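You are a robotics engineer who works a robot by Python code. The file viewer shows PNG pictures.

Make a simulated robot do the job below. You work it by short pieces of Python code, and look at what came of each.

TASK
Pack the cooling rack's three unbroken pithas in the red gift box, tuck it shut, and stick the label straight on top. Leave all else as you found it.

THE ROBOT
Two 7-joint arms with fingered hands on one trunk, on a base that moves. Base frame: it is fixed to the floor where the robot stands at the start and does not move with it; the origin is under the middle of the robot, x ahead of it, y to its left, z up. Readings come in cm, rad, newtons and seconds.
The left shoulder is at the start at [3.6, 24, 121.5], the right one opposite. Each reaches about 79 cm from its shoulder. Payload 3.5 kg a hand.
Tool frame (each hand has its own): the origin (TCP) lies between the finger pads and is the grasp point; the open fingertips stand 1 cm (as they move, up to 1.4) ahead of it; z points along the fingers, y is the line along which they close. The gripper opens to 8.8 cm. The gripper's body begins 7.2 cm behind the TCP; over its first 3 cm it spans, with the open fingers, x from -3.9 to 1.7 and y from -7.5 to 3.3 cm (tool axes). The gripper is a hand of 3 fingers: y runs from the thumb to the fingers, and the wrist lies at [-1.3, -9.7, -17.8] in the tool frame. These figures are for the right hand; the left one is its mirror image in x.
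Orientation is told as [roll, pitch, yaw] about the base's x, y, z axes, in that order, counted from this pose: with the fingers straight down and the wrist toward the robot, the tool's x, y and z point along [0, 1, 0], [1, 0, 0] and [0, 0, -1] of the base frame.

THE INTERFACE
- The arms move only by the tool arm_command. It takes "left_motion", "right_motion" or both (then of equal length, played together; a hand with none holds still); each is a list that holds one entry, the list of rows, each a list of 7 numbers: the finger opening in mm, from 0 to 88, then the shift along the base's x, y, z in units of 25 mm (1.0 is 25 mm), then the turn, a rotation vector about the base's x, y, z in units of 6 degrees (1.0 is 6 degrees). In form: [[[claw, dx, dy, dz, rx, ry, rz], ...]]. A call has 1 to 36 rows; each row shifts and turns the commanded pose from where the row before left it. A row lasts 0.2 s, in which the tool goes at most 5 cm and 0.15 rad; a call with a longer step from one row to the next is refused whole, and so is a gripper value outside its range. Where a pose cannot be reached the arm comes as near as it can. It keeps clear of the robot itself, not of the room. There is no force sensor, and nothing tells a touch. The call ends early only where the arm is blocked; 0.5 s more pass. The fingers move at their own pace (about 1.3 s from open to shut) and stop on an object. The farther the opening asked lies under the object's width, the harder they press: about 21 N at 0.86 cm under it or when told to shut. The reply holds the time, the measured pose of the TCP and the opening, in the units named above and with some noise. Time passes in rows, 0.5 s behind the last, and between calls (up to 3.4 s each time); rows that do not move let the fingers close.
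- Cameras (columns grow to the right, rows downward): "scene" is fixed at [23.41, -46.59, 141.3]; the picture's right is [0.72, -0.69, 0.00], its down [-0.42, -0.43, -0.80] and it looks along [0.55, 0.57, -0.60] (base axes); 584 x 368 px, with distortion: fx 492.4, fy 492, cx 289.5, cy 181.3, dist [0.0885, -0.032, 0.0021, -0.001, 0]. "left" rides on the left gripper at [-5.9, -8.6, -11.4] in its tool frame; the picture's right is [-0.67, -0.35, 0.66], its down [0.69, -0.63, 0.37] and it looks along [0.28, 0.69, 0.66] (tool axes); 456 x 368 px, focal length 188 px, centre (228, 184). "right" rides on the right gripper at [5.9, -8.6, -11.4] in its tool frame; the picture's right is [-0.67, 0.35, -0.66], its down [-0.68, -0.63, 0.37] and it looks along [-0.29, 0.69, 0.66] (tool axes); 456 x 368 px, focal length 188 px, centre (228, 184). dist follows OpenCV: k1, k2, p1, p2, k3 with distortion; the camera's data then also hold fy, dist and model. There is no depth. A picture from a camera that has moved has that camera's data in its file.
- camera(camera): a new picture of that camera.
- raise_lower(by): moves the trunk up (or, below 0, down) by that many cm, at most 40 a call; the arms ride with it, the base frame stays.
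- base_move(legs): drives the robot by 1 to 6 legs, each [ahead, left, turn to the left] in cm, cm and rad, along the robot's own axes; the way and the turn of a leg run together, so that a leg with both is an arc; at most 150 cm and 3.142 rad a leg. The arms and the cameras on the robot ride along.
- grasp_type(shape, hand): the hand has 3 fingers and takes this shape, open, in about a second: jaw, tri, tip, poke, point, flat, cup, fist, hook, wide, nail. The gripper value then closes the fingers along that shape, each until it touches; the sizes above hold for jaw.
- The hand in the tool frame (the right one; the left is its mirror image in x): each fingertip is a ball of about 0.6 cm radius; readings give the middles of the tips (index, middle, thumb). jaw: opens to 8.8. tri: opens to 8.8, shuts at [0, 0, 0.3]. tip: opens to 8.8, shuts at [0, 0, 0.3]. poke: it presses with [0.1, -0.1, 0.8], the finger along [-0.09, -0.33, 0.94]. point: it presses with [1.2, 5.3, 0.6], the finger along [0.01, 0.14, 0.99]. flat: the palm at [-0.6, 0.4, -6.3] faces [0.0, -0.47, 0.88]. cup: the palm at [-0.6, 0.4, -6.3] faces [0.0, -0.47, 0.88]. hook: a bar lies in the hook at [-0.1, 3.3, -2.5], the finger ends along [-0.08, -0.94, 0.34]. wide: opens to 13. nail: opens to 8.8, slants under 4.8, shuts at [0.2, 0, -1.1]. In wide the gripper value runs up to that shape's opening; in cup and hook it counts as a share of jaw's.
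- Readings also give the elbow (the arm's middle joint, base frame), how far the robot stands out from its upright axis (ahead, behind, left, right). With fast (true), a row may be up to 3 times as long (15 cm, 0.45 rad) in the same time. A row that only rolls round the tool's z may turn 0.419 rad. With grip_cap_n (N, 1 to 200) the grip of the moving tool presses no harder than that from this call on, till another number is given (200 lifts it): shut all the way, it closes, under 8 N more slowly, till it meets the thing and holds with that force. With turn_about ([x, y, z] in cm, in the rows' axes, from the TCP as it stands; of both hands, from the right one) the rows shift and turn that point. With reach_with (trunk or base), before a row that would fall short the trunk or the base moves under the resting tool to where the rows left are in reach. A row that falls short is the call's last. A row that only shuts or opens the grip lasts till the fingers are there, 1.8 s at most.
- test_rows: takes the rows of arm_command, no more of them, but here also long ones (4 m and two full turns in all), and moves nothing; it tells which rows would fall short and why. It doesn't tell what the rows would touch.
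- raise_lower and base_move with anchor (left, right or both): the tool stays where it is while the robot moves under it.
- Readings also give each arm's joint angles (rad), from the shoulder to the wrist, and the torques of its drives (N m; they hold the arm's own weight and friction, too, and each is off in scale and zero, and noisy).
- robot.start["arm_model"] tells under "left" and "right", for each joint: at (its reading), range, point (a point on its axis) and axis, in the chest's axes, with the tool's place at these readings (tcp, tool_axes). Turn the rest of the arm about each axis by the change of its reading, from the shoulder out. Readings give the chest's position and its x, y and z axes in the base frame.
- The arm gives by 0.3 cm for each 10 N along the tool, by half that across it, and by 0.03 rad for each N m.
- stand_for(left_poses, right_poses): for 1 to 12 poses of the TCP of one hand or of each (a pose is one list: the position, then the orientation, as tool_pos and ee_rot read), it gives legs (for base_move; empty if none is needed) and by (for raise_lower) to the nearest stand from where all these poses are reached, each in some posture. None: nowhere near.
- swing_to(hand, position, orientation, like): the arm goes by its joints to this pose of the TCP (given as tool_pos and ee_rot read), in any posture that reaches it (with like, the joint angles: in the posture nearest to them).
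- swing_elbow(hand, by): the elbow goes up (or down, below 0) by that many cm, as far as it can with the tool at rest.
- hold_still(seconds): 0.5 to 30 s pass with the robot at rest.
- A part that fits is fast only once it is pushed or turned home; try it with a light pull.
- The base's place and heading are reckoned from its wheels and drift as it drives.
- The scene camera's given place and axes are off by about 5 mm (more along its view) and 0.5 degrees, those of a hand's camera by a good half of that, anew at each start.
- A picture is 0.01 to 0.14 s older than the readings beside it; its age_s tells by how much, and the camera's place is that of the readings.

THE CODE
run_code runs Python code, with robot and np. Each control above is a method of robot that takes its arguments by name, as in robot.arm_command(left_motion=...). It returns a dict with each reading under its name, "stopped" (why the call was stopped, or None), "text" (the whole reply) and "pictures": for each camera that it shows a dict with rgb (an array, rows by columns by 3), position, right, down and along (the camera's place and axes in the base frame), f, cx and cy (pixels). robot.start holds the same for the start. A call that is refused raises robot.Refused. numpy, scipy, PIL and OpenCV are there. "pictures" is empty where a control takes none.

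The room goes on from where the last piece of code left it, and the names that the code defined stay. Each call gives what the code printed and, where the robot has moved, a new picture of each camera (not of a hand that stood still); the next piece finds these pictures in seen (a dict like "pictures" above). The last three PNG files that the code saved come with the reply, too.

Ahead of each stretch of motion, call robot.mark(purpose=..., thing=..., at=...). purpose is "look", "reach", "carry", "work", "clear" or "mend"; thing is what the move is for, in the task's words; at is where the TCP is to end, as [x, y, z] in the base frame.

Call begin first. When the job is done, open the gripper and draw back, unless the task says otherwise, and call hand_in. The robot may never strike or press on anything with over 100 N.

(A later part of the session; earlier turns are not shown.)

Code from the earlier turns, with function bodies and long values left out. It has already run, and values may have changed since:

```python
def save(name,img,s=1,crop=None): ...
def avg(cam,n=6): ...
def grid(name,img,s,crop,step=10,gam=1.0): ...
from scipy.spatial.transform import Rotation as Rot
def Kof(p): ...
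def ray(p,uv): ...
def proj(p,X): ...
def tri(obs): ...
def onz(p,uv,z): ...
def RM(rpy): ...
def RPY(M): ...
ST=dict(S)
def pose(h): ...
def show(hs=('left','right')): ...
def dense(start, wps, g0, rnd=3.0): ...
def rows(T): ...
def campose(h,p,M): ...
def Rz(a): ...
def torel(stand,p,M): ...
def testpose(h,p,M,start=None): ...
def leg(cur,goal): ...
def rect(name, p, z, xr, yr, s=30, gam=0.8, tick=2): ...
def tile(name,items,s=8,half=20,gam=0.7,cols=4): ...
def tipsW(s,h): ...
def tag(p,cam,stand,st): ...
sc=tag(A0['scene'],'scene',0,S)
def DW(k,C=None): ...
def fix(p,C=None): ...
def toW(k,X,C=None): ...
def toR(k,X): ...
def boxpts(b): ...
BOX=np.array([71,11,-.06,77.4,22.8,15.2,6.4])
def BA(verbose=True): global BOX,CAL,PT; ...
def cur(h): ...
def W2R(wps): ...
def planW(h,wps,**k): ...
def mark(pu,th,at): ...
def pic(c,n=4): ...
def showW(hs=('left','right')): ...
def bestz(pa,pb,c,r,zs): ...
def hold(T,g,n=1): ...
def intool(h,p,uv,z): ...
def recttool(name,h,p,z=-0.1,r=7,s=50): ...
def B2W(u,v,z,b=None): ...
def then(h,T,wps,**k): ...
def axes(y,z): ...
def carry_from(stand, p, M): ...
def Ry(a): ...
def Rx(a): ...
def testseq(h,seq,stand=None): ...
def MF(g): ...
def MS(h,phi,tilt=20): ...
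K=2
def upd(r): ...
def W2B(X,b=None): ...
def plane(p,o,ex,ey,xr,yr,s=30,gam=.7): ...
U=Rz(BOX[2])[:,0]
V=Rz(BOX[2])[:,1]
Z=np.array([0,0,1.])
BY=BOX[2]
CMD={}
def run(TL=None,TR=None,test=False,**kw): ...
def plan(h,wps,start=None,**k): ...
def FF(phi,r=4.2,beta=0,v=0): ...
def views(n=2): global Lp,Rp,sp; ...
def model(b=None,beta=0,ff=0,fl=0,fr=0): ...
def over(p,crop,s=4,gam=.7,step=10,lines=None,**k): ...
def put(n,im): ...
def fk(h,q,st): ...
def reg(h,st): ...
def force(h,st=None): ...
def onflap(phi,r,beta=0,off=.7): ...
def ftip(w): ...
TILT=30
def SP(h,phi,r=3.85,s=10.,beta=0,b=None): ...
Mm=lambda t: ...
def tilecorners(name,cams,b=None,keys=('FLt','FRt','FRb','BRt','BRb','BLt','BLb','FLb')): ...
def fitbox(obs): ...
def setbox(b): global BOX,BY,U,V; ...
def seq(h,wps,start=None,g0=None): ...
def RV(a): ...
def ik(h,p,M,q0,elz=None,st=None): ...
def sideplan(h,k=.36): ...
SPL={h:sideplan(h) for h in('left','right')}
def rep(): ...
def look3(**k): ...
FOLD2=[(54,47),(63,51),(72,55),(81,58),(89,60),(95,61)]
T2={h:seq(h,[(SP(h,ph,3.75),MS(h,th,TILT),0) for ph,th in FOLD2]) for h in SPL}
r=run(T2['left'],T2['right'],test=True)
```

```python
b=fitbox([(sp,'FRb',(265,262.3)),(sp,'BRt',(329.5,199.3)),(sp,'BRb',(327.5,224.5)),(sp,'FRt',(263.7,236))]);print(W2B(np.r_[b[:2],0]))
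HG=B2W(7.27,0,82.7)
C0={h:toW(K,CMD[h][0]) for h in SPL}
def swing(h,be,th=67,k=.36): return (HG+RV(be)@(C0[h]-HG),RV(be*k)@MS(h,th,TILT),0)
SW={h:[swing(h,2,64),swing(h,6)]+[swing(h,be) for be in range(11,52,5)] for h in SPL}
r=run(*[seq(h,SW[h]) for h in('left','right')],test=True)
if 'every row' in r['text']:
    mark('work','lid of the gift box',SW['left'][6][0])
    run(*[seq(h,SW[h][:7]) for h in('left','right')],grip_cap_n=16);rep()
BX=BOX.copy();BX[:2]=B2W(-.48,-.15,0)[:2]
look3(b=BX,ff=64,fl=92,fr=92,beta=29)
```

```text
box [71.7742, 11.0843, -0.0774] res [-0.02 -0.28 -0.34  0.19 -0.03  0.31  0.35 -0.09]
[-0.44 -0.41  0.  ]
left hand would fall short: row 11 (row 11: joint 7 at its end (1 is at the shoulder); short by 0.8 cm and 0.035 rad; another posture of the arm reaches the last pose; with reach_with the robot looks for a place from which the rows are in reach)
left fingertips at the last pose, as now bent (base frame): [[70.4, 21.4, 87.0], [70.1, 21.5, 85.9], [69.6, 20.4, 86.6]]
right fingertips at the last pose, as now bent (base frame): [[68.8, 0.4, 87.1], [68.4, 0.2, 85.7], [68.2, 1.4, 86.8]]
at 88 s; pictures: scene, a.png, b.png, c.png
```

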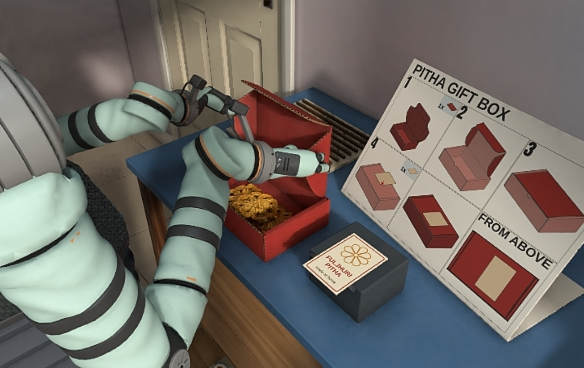

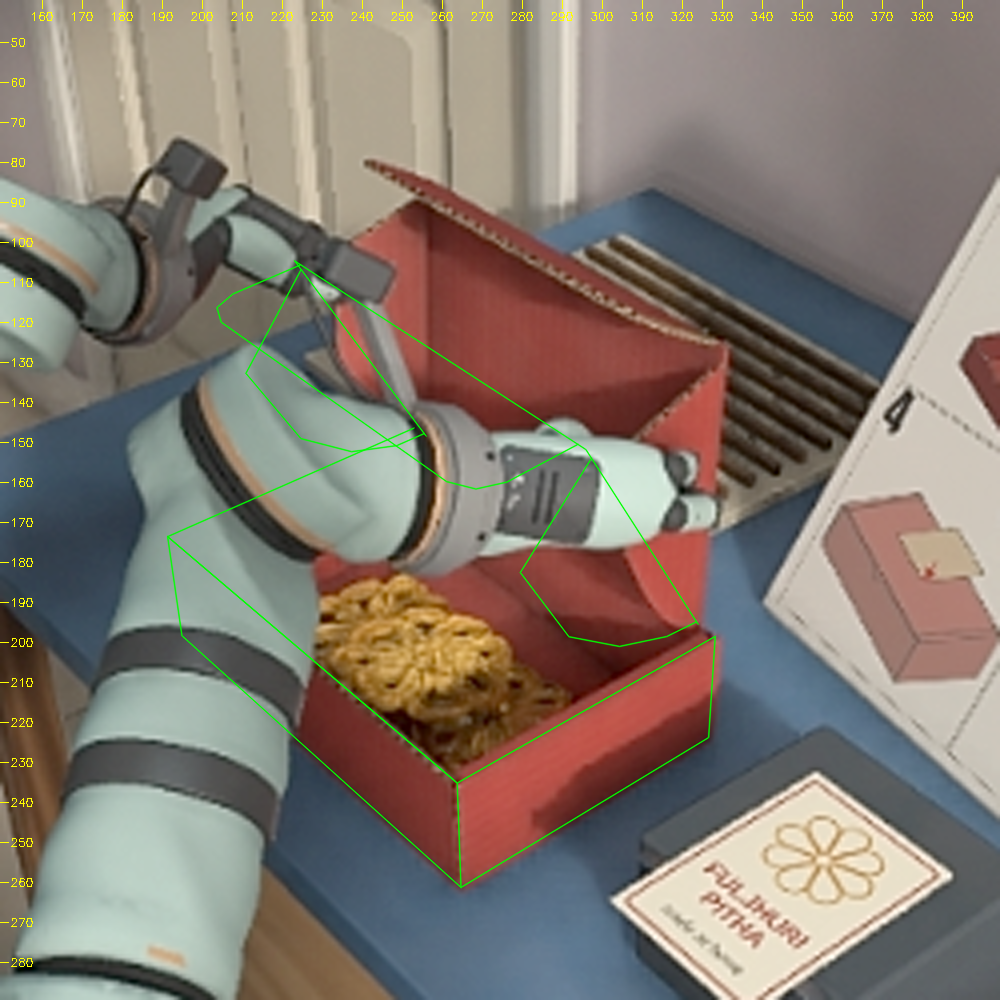

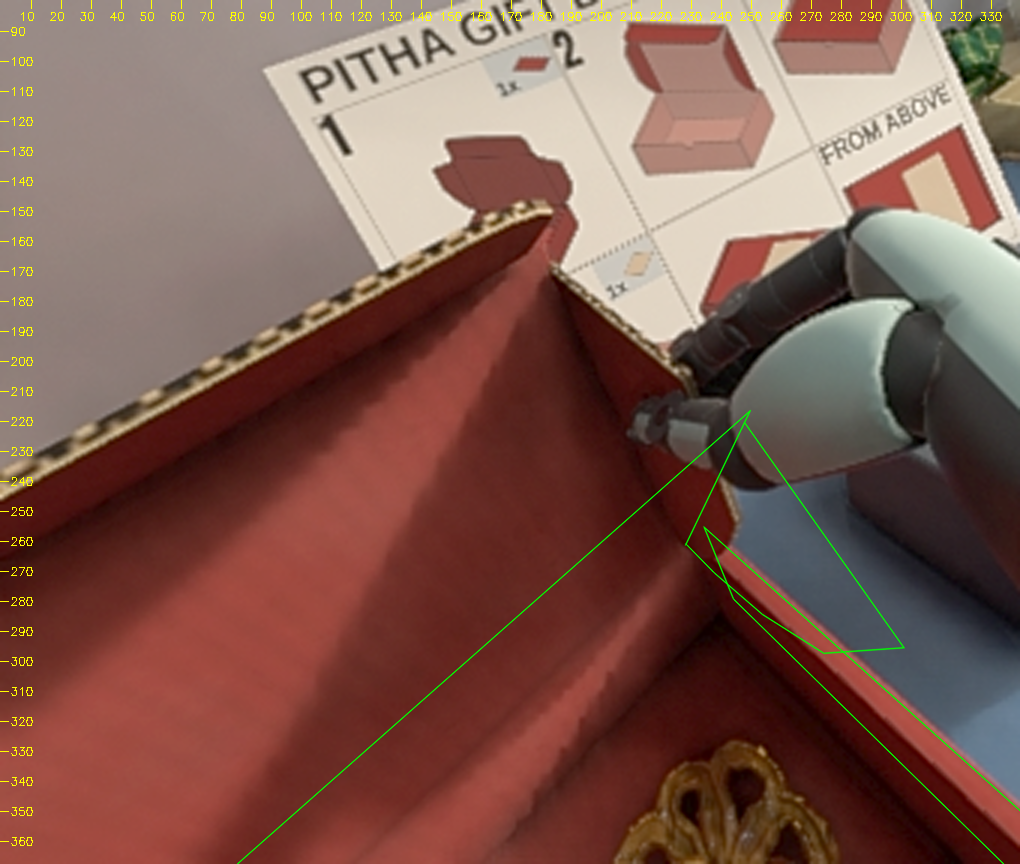

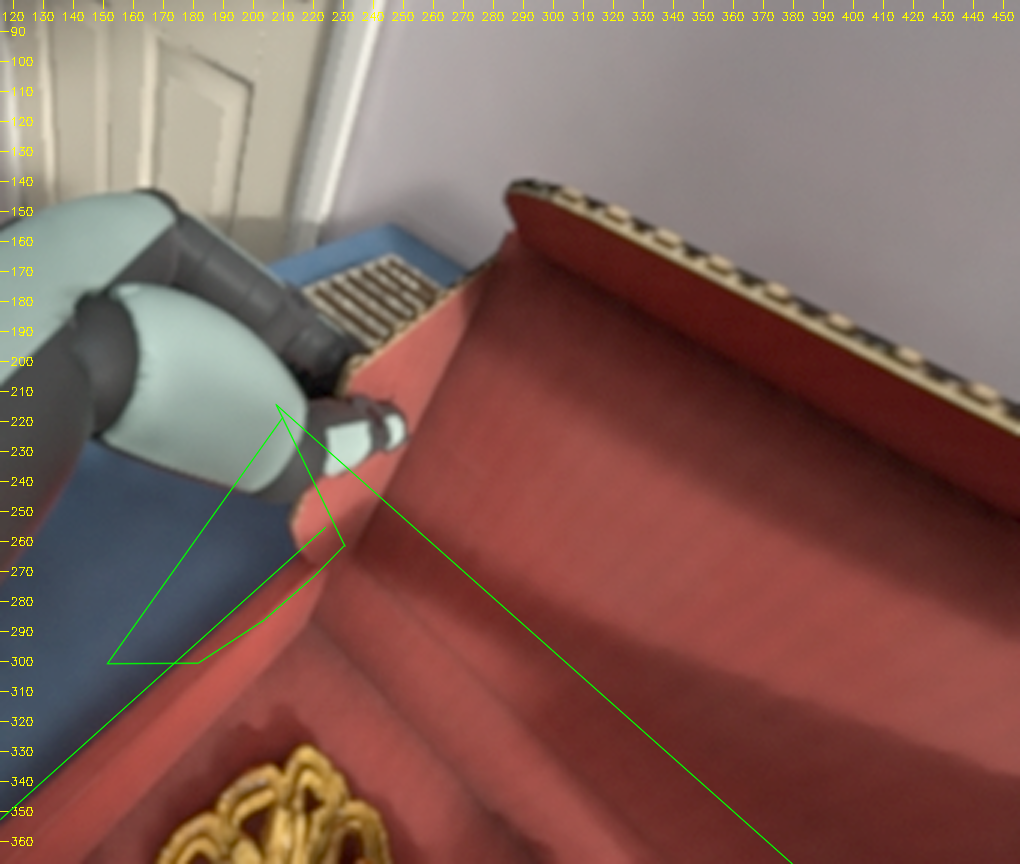

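```python
def swing(h,be,th=67,k=.28): return (HG+RV(be)@(C0[h]-HG),RV(be*k)@MS(h,th,TILT),0)
SW={h:[swing(h,2,64),swing(h,6)]+[swing(h,be) for be in range(11,52,5)] for h in SPL}
r=run(*[seq(h,SW[h]) for h in('left','right')],test=True)
if 'every row' in r['text']:
    mark('work','lid of the gift box',SW['left'][6][0])
    run(*[seq(h,SW[h][:7]) for h in('left','right')],grip_cap_n=16);rep()
    BX=b.copy()
    look3(b=BX,ff=64,fl=92,fr=92,beta=29)
```

```text
every row is in reach
left fingertips at the last pose, as now bent (base frame): [[70.4, 21.4, 86.9], [70.0, 21.5, 85.9], [69.6, 20.4, 86.6]]
right fingertips at the last pose, as now bent (base frame): [[68.8, 0.4, 87.0], [68.4, 0.2, 85.7], [68.2, 1.4, 86.8]]
left at [-0.97 10.57 89.82] cmd [-0.67 10.17 89.59] tips [[-0.69, 0.36, 0.37], [0.94, 0.19, 0.24], [-0.17, -0.81, 0.24]] F [-3.62 -9.15 -7.7 ] q [0.093, 0.215, -0.789, 1.92, -0.627, -1.503, 2.988] elb [34.84, 42.8, 91.72]
right at [ -1.13 -10.72  89.97] cmd [ -0.67 -10.17  89.59] tips [[0.71, 0.71, 0.39], [-0.9, 0.57, 0.35], [0.19, -0.55, 0.27]] F [ 1.3  12.41 -2.92] q [0.04, 0.201, -0.721, 1.948, -0.663, -1.37, 2.882] elb [27.92, -13.04, 91.42]
at 90 s; pictures: scene, right, left, a.png, b.png, c.png
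```

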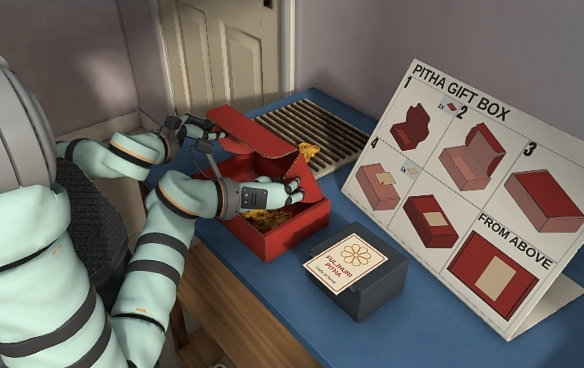

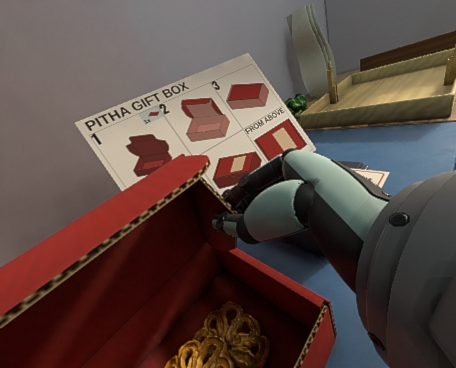

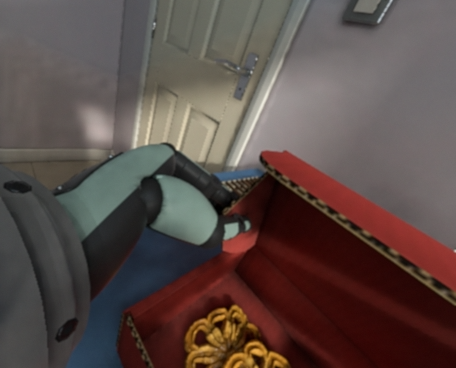

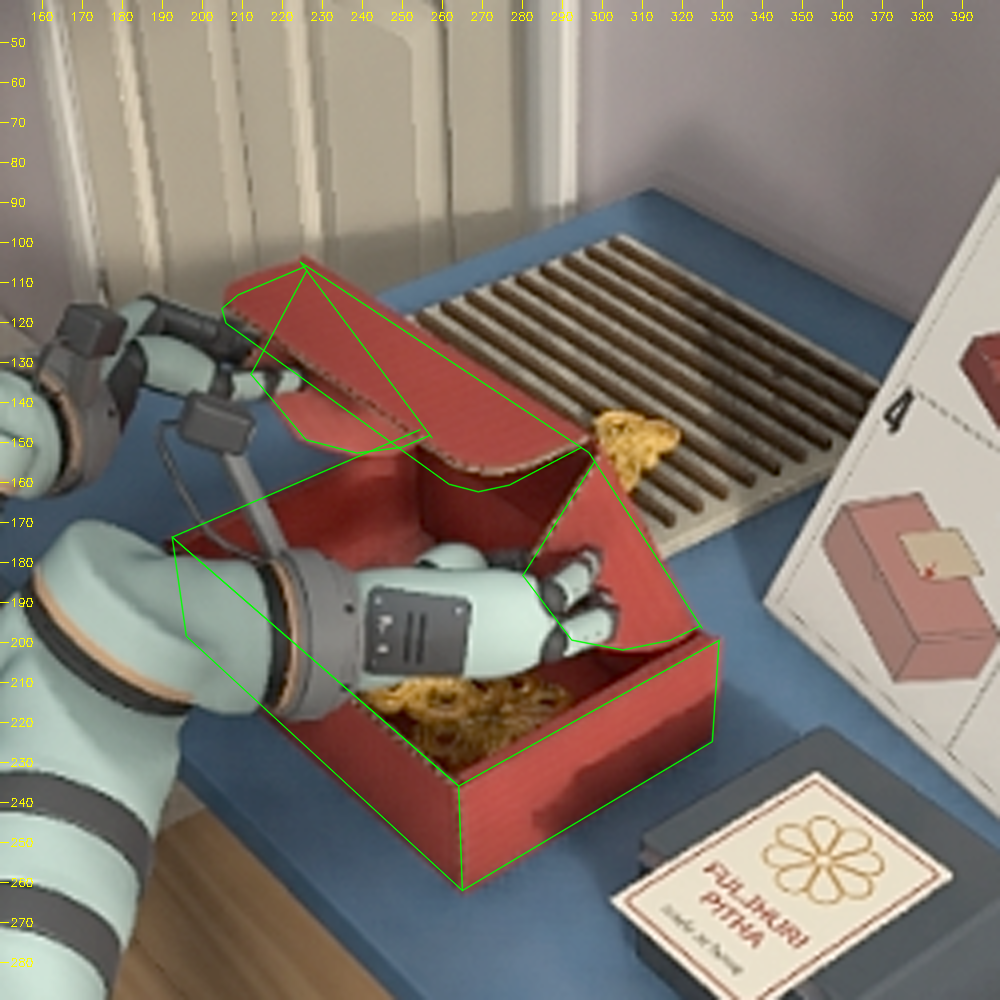

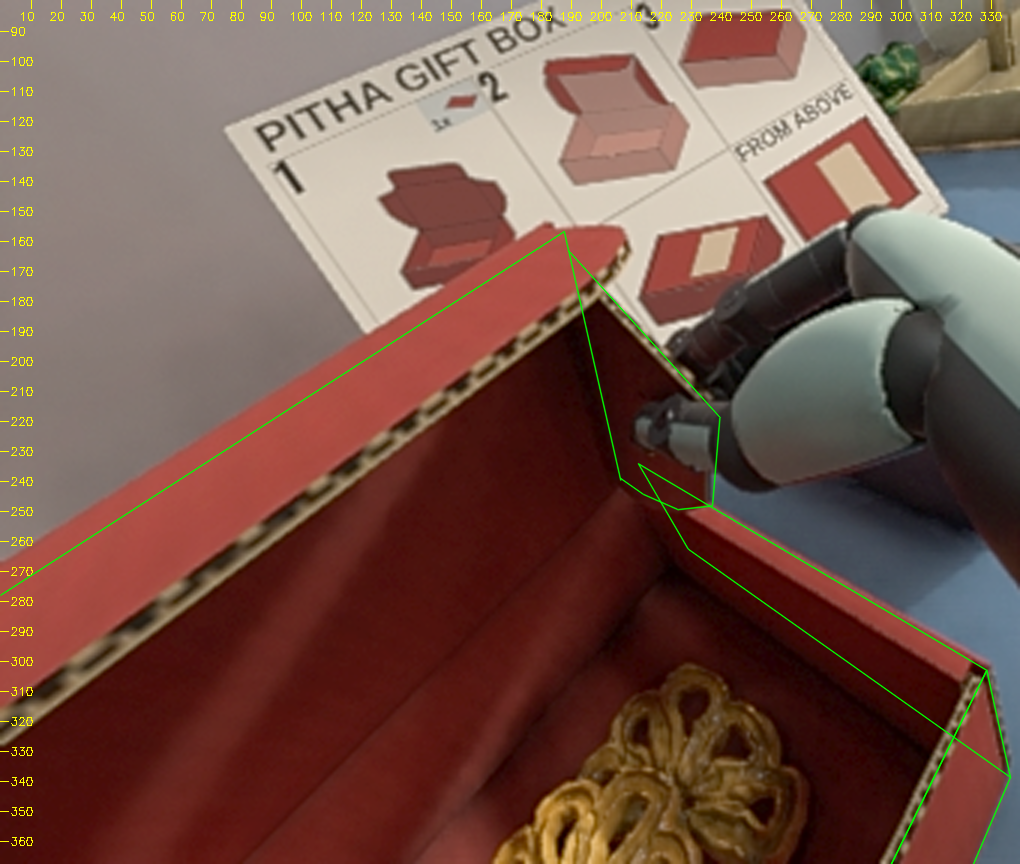

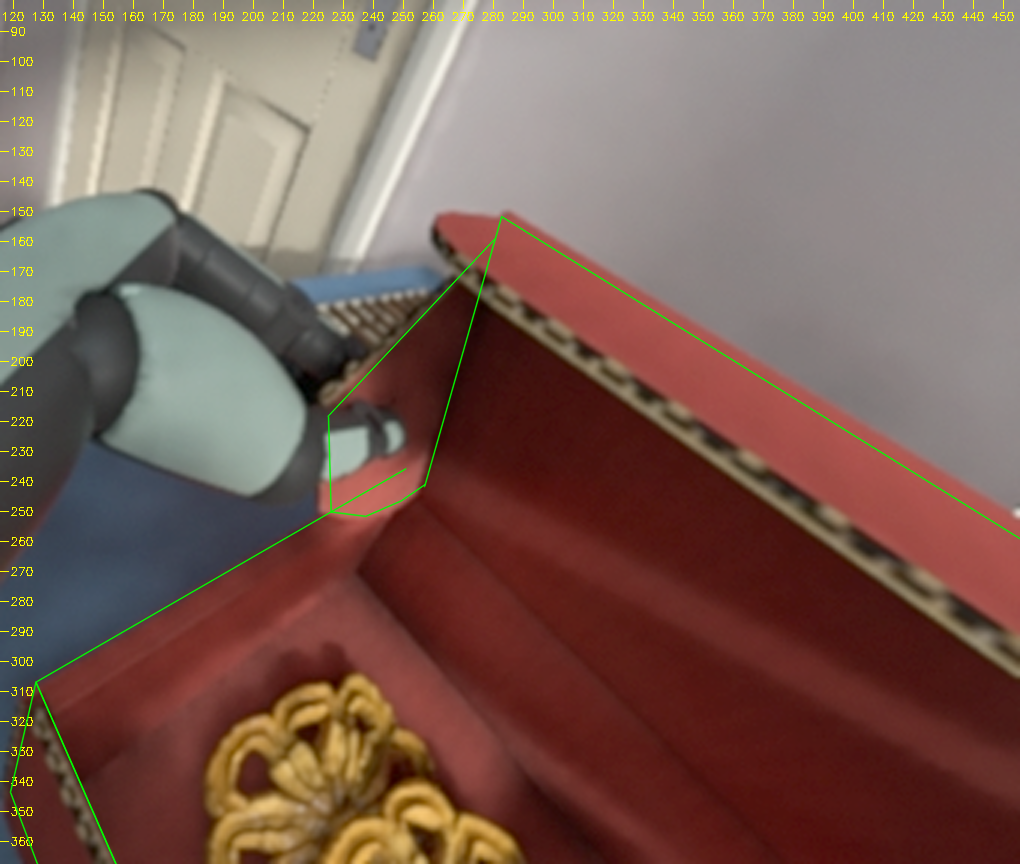

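```python
tile('a.png',[(Lp,(238,252)),(Rp,(225,250)),(sp,(245,152)),(sp,(313,202))],s=12,half=24,gam=.5,cols=2)
for h in('left','right'): print(W2B(toW(K,tipsW(ST,h)),BX))
```

```text
[[ 0.04 11.06 90.35]
 [-0.65 11.25 88.87]
 [-0.66 10.11 89.84]]
[[  0.24 -10.71  90.53]
 [ -0.36 -10.9   89.04]
 [ -0.51  -9.68  90.01]]
at 90 s; pictures: a.png
```

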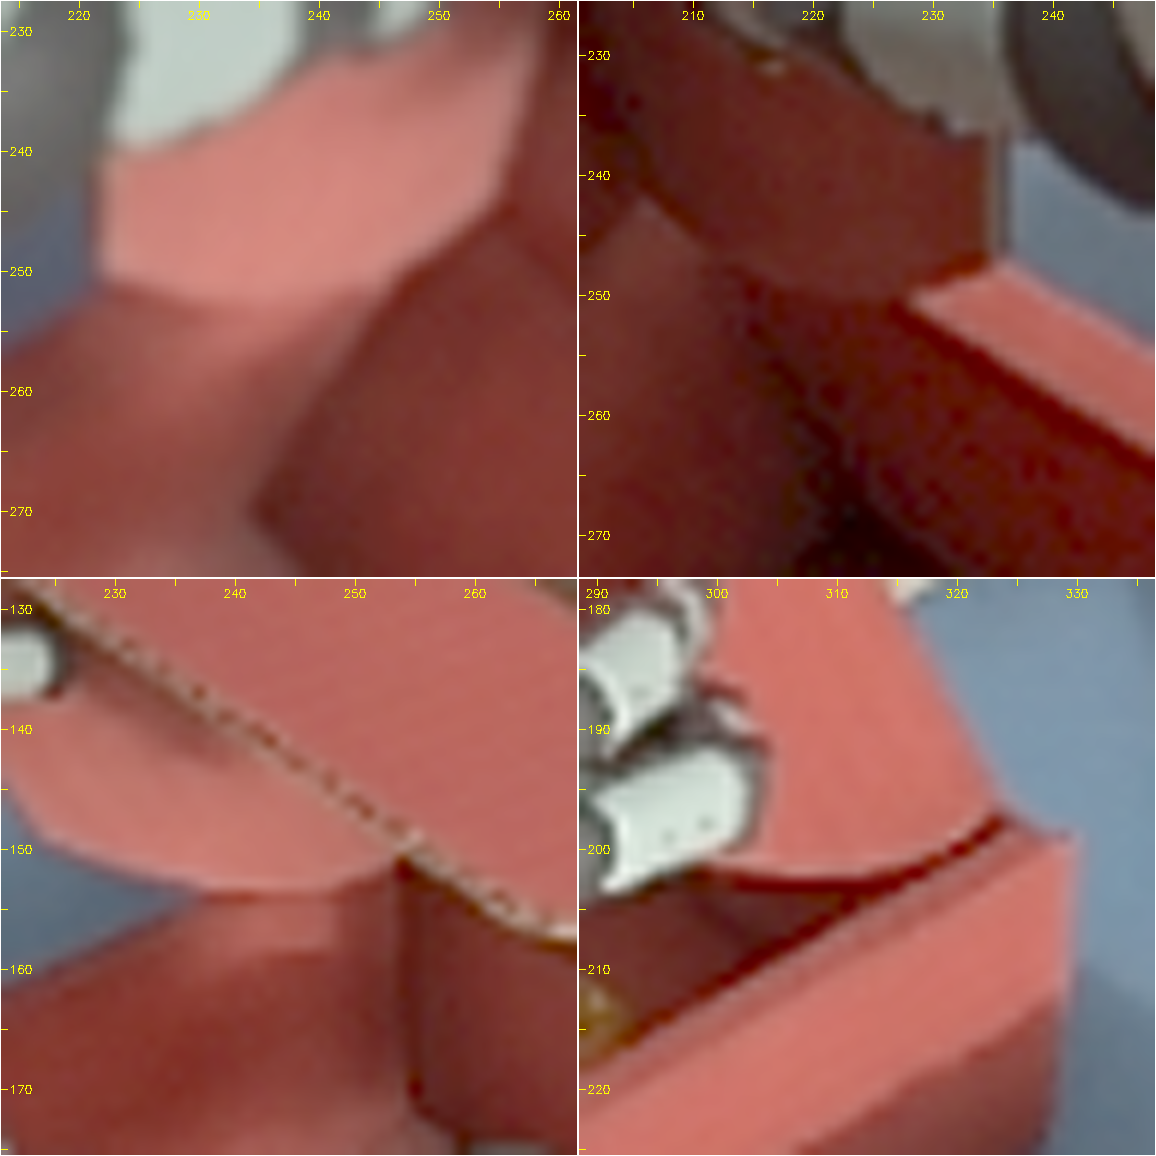

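```python
r=run(*[seq(h,SW[h][7:]) for h in('left','right')],test=True)
if 'every row' in r['text']:
    mark('work','lid of the gift box',SW['left'][-1][0])
    run(*[seq(h,SW[h][7:]) for h in('left','right')]);rep()
    look3(b=BX,ff=62,fl=92,fr=92,beta=49)
```

```text
every row is in reach
left fingertips at the last pose, as now bent (base frame): [[70.4, 21.3, 87.0], [69.8, 21.5, 85.5], [69.6, 20.4, 86.5]]
right fingertips at the last pose, as now bent (base frame): [[68.9, 0.4, 87.2], [68.3, 0.3, 85.7], [68.2, 1.5, 86.7]]
left at [-2.87 10.46 86.62] cmd [-2.55 10.17 86.46] tips [[-0.69, 0.36, 0.37], [0.94, 0.19, 0.24], [-0.09, -0.79, 0.17]] F [-1.85 -9.59 -5.69] q [-0.131, 0.033, -0.651, 1.792, -1.119, -1.119, 3.014] elb [27.46, 38.88, 91.3]
right at [ -2.86 -10.63  86.84] cmd [ -2.55 -10.17  86.46] tips [[0.74, 0.72, 0.49], [-0.87, 0.39, 0.3], [0.11, -0.69, 0.33]] F [ 1.41 10.64 -1.23] q [-0.093, 0.126, -0.679, 1.826, -1.025, -1.14, 3.023] elb [24.5, -10.65, 91.45]
at 92 s; pictures: scene, right, left, a.png, b.png, c.png
```

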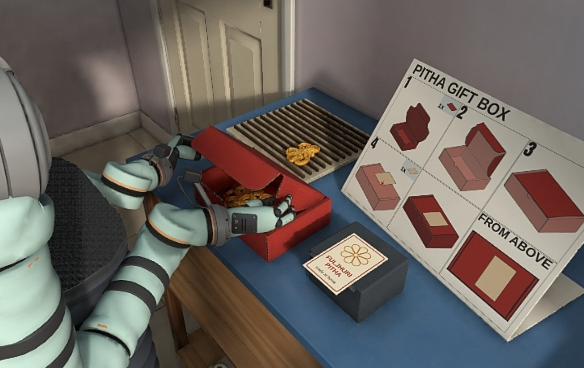

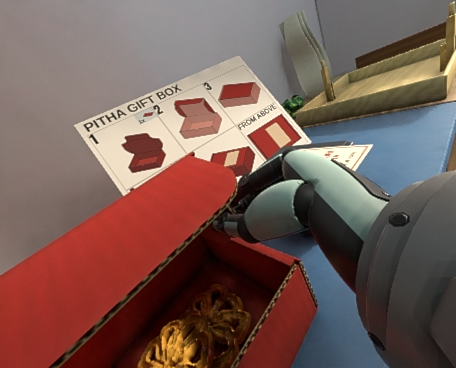

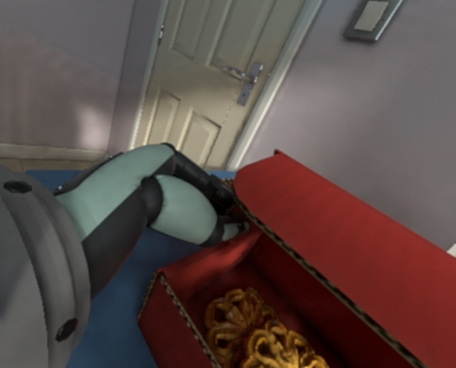

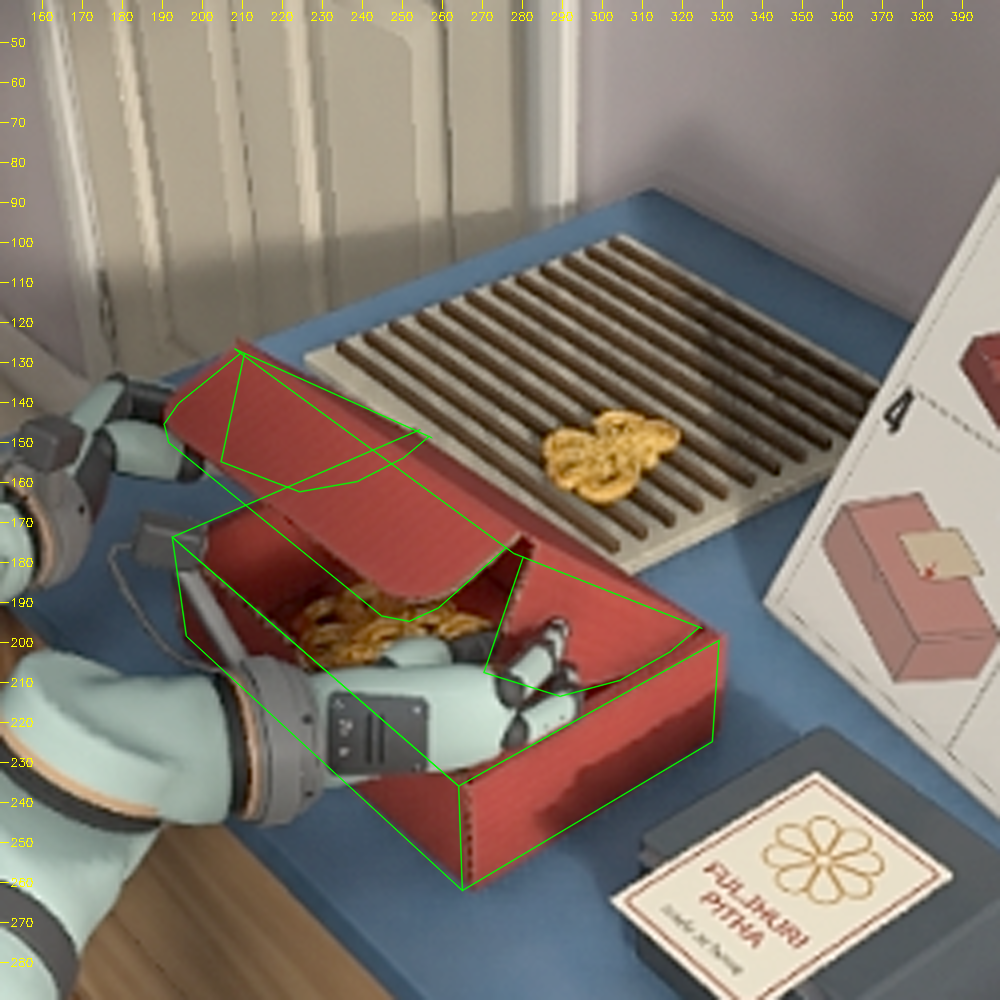

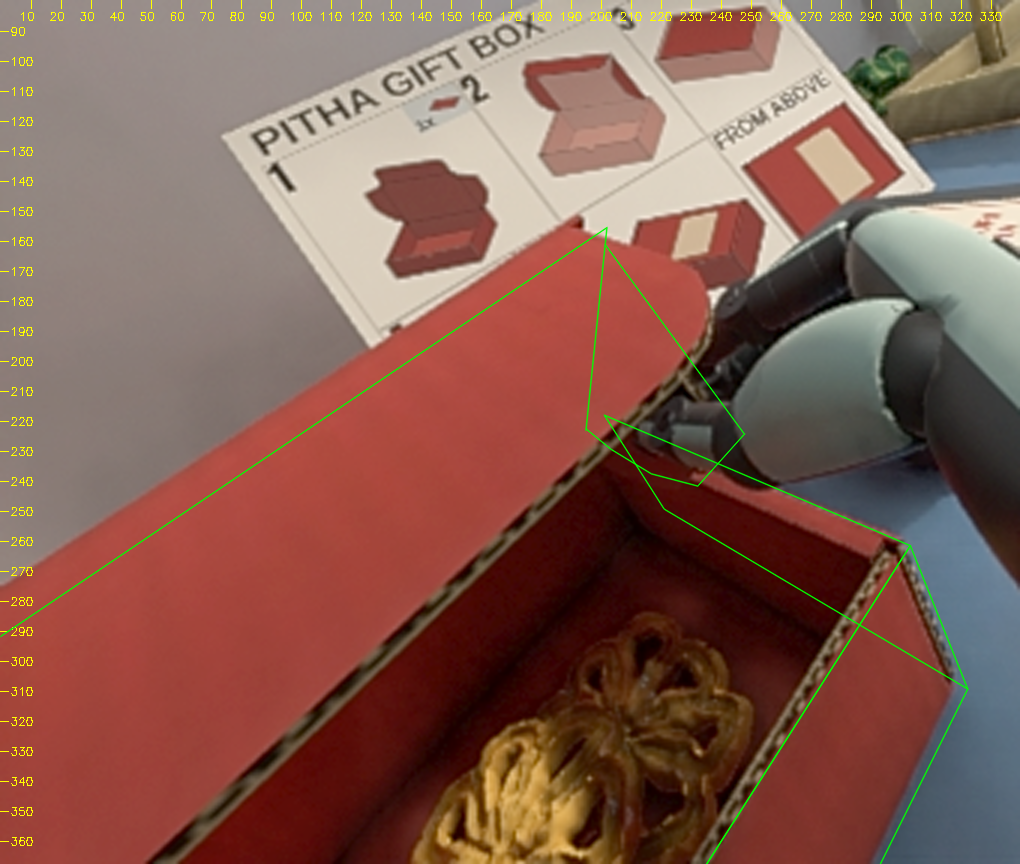

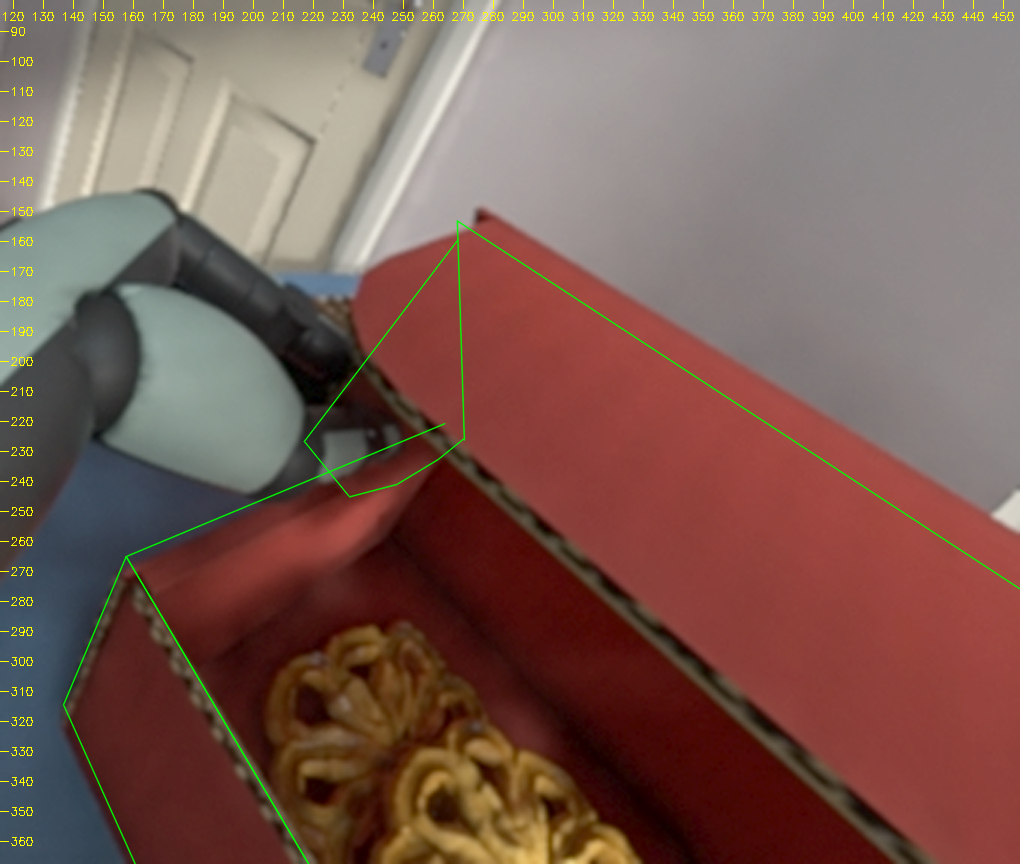

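```python
b=fitbox([(sp,'FRb',(267,261.5)),(sp,'BRt',(331,198.5)),(sp,'BRb',(329,223.5)),(Rp,'FRt',(299.5,260.5)),(Rp,'FRb',(318,308)),(Lp,'FLt',(160,268)),(Lp,'FLb',(139,320))])
pl,Ml=toW(K,CMD['left'][0]),DW(K)[0]@CMD['left'][1];pr,Mr=toW(K,CMD['right'][0]),DW(K)[0]@CMD['right'][1]
setbox(b);print(W2B(pl),W2B(pr))
def slerp(A,B,t): return Rot.from_rotvec(t*Rot.from_matrix(B@A.T).as_rotvec()).as_matrix()@A
MLID=RM([0,0,BY-1.45])
def onlid(al,s=5.5,v=4,n=.9):
    a=np.radians(al);return B2W(7.6-(s*np.cos(a)-n*np.sin(a)),v,82.7+s*np.sin(a)+n*np.cos(a))
IDX=np.array([-.45,.5,.3])
def lidtcp(al,**k): return onlid(al,**k)-MLID@IDX
TL1=seq('left',[(pl+.4*V,Ml,30),(pl+.4*V,Ml,30)]);TR1=seq('right',[(pr-.4*V,Mr,0),(pr-.4*V,Mr,0)])
TL2=then('left',TL1,[(pl+.8*V-5.2*U+.6*Z,Ml,30),(B2W(-7.5,18.5,88.5),slerp(Ml,MLID,.25),30),(B2W(0,17,95),slerp(Ml,MLID,.75),0),(lidtcp(42)+[0,0,6],MLID,0),(lidtcp(42)+[0,0,2.5],MLID,0)],v=2.8,w=.125,rnd=2.5)
print(len(TL2));r=run(TL2,TR1,test=True)
```

```text
box [71.9798, 10.9609, -0.0641] res [ 0.35  0.2  -0.39  0.2  -0.13  0.5   0.12 -3.25  0.79 -3.5  -0.37 -1.08 -0.68 -3.81]
[-2.28 10.7  86.46] [-2.36 -9.65 86.46]
28
every row is in reach
left fingertips at the last pose, as now bent (base frame): [[75.4, 14.1, 89.4], [77.0, 14.4, 89.6], [75.9, 15.4, 89.6]]
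right fingertips at the last pose, as now bent (base frame): [[69.0, 0.0, 87.2], [68.3, 0.0, 85.7], [68.2, 1.1, 86.5]]
at 92 s; pictures: scene
```

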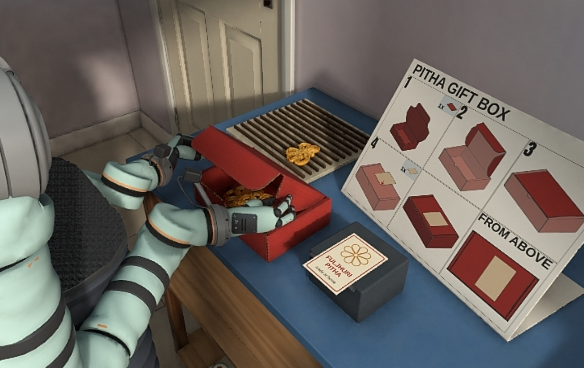

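```python
from scipy.spatial import cKDTree
def handballs(h,w):
    w=w/10;sx=1 if h=='right' else -1;o=[]
    def cap(n,a,b,ra,rb,k=6):
        for t in np.linspace(0,1,k):o.append((n,np.array(a)*(1-t)+np.array(b)*t,ra*(1-t)+rb*t))
    for x0,x1 in((.9,.5),(-1.3,-.9)):
        pip=(x0*.8,2.2+.35*w,-2.3-.04*w);cap('fing',(x0,2.3,-6.4),pip,1.1,.9);cap('ftip',pip,(x1,w/2+.55,.3),.85,.6)
    mcp=(0,-2.4-.25*w,-3.4-.04*w);cap('thenar',(-.3,-2.8,-7),mcp,1.7,1.1);cap('thumb',mcp,(0,-w/2-.65,.2),.9,.6)
    cap('palm',(-.4,1.2,-7.2),(-1.1,-4.5,-11),2.1,3.);cap('wrist',(-1.3,-6.3,-13.3),(-1.3,-9.7,-17.8),4.2,5.5,3);cap('cam',(5.9,-8.6,-11.4),(5.9,-9.3,-12.3),2.2,2.2,2)
    return [n for n,_,_ in o],np.array([c*[sx,1,1] for _,c,_ in o]),np.array([r for _,_,r in o])
def cloud(**k):
    pts=[];ls=model(**k)
    def fill(l):
        c=l.mean(0)
        for a,b in zip(l,np.roll(l,-1,0)):
            for s in np.linspace(0,1,int(np.linalg.norm(a-b)*3)+2):
                e=a+(b-a)*s;pts.extend(e+(c-e)*np.linspace(0,1,25)[:,None])
    for l in ls[1:]:fill(l)
    P=boxpts(k.get('b',BOX))
    for a,b in(('FL','FR'),('FR','BR'),('BR','BL'),('BL','FL')):fill(np.array([P[a+'t'],P[b+'t'],P[b+'b'],P[a+'b']]))
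    return cKDTree(np.array(pts))
def clear(h,T,tree):
    n0=None;out=[]
    for p,Q,g in T:
        n,c,r=handballs(h,g);X=toW(K,p+c@Q.as_matrix().T);d=tree.query(X)[0]-r;i=d.argmin();out.append('%s %.1f'%(n[i],d[i]))
    print(h,out)
tree=cloud(beta=47.5,ff=60,fl=91,fr=91);clear('left',TL2,tree)
```

```text
left ['thumb -0.2', 'thumb 0.4', 'thumb 0.4', 'thumb 0.6', 'thumb 1.6', 'thumb 2.7', 'thumb 3.5', 'thumb 4.6', 'thumb 5.6', 'thumb 6.4', 'thumb 6.9', 'thumb 7.1', 'ftip 6.8', 'ftip 6.4', 'ftip 6.0', 'ftip 5.8', 'ftip 5.7', 'ftip 5.7', 'ftip 5.7', 'ftip 5.7', 'ftip 5.4', 'ftip 4.6', 'ftip 3.9', 'thumb 4.0', 'ftip 4.3', 'ftip 4.2', 'ftip 2.8', 'ftip 2.1']
at 92 s; pictures: none, as the robot has not moved
```

```python
mark('reach','lid of the gift box',lidtcp(42))
run(TL2,TR1,grip_cap_n=9);rep()
views(4);put('a.png',over(sp,(150,40,400,290),beta=47.5,ff=60,fl=91,fr=91));put('b.png',over(Rp,(0,80,340,368),s=3,beta=47.5,ff=60,fl=91,fr=91));put('c.png',over(Lp,(116,0,456,368),s=3,beta=47.5,ff=60,fl=91,fr=91))
```

```text
left at [ 4.39  4.44 89.87] cmd [ 4.5   4.55 89.85] tips [[-0.61, 0.26, 0.23], [0.85, 0.12, 0.28], [0.01, -0.29, 0.22]] F [-0.26  1.1   1.14] q [1.662, 0.66, -2.009, 1.44, -0.677, 0.457, 1.962] elb [63.48, 42.91, 125.16]
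right at [ -2.46 -10.32  86.65] cmd [ -2.36 -10.05  86.46] tips [[0.49, 0.34, 0.35], [-0.93, 0.33, 0.18], [-0.03, -0.82, 0.31]] F [ 1.29  0.52 -2.94] q [-0.094, 0.14, -0.679, 1.82, -1.023, -1.122, 3.028] elb [24.22, -11.12, 91.58]
at 97 s; pictures: scene, left, a.png, b.png, c.png
```

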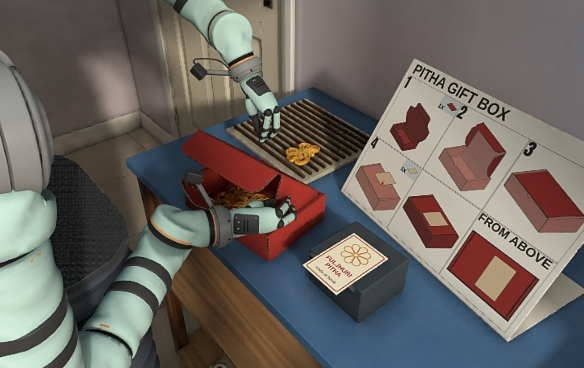

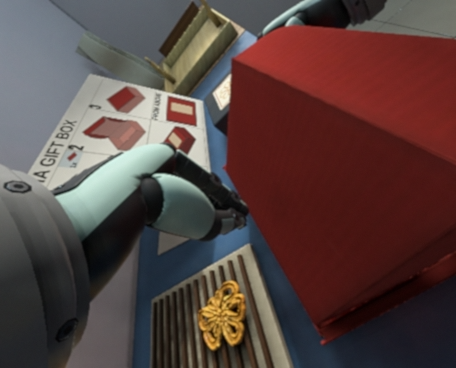

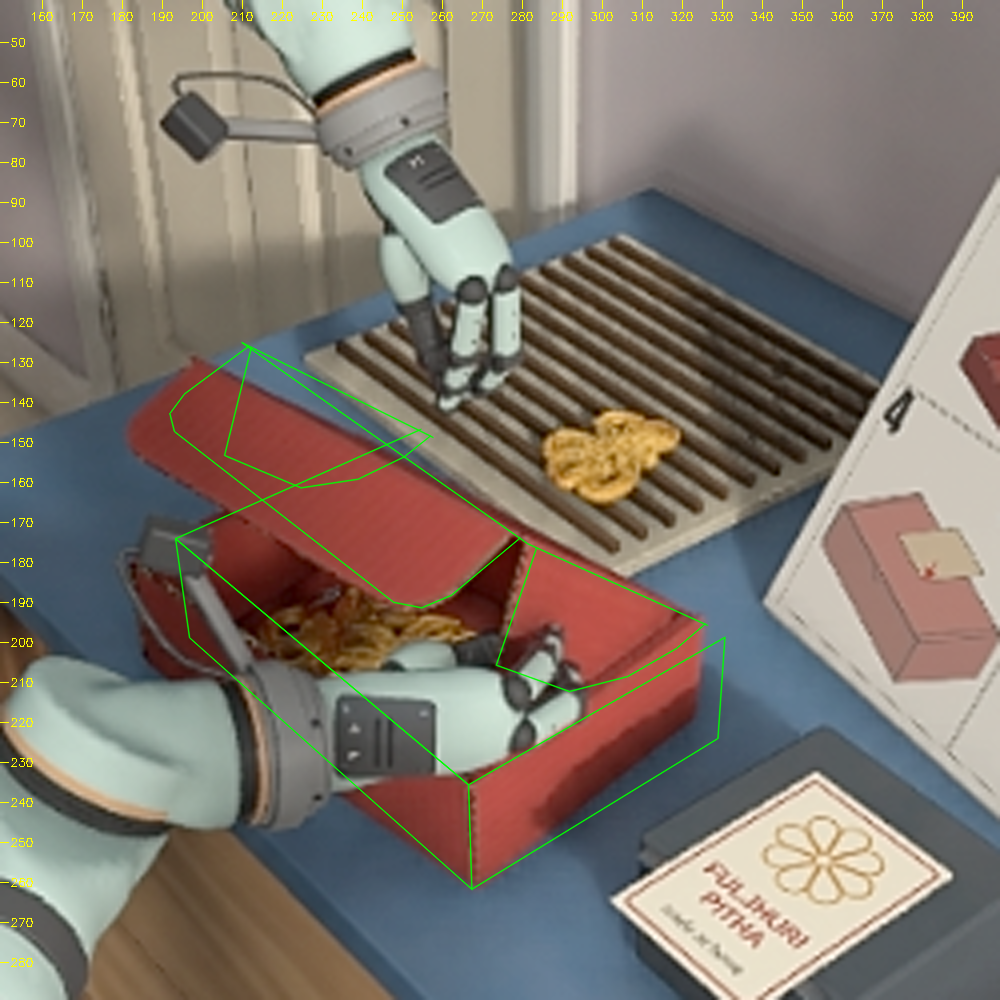

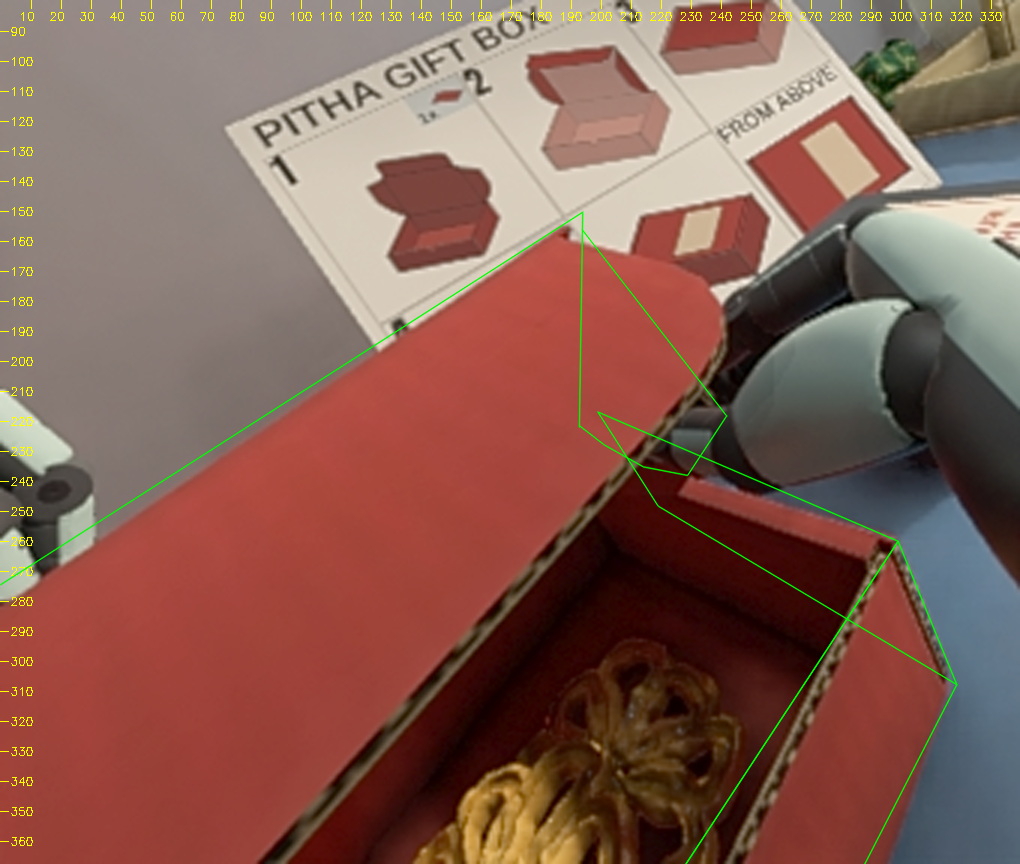

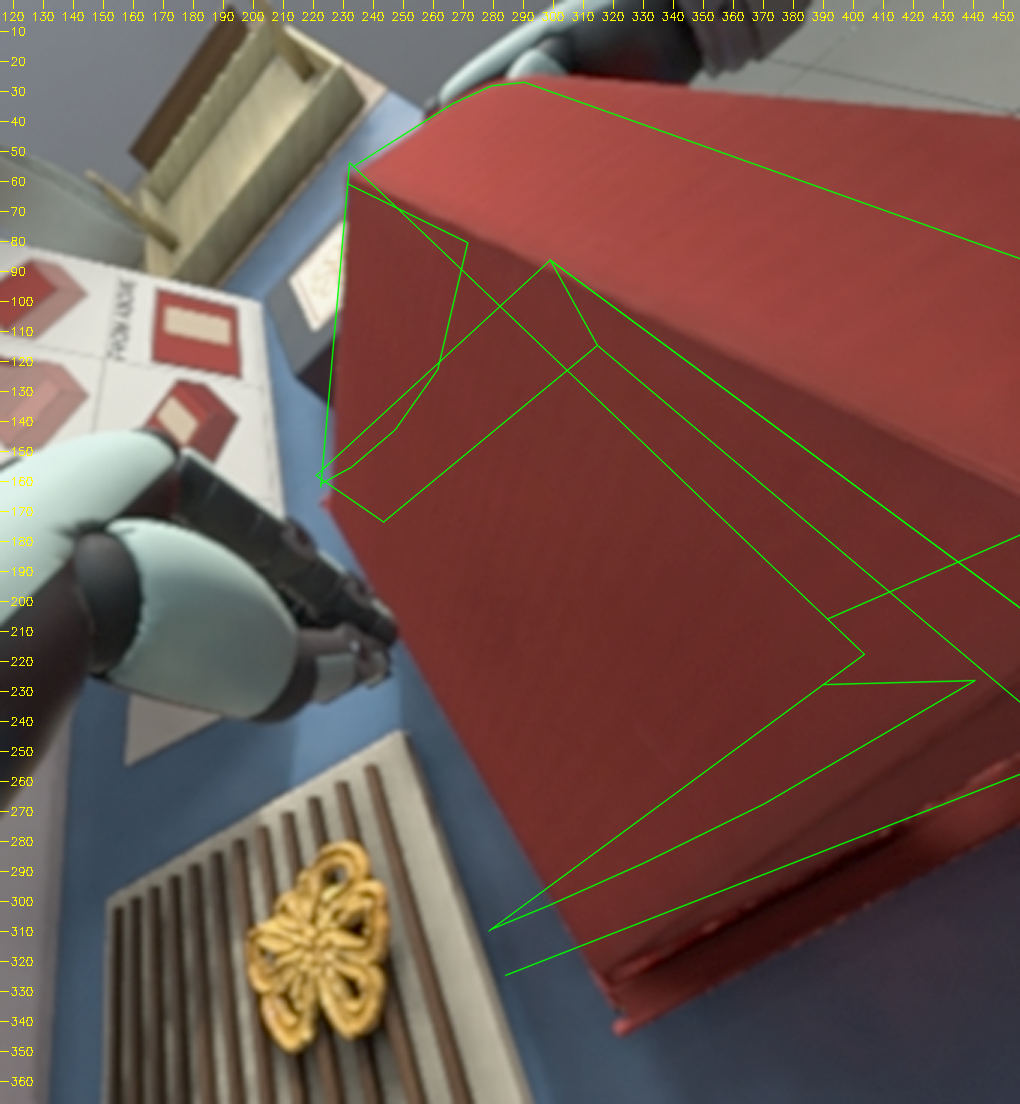

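```python
b=fitbox([(Lp,'BLt',(321.5,344)),(Lp,'BRt',(222.5,167)),(Rp,'FRt',(299.5,260)),(Rp,'FRb',(318,308)),(sp,'BRt',(326,194)),(sp,'BRb',(324,220))])
setbox(b)
tilecorners('a.png',[sp,Lp],keys=('FLt','FLb','FRb','BRt','BRb','BLt'))
put('b.png',over(sp,(165,110,345,275),s=6,beta=48,ff=60,fl=91,fr=91));put('c.png',over(Lp,(116,0,456,368),s=3,beta=48,ff=60,fl=91,fr=91))
print(boxpts(BOX)['FLb'],boxpts(BOX)['FRb'],[onz(fix(sc),u,76.3) for u in[(126,160),(180,213),(296,333)]])
```

```text
box [70.7706, 11.892, 0.0465] res [ 0.06 -4.88  0.93 -2.45 -2.08  0.25 -0.83 -0.05 -2.09  0.26 -1.56 -0.55]
scene FLt [182.35 179.12]; scene FLb [186.32 204.06]; scene FRb [267.34 261.28]; scene BRt [323.91 194.26]; scene BRb [322.44 219.45]; scene BLt [240.39 147.84]; left FRb [314.45 115.01]; left BRt [223.43 164.55]; left BRb [246.38 179.75]; left BLt [321.56 339.12]; [62.6  23.13 76.31] [63.68 -0.06 76.31] [array([61.99, 45.57, 76.3 ]), array([60.11, 21.71, 76.3 ]), array([ 56.83, -14.12,  76.3 ])]
at 97 s; pictures: a.png, b.png, c.png
```

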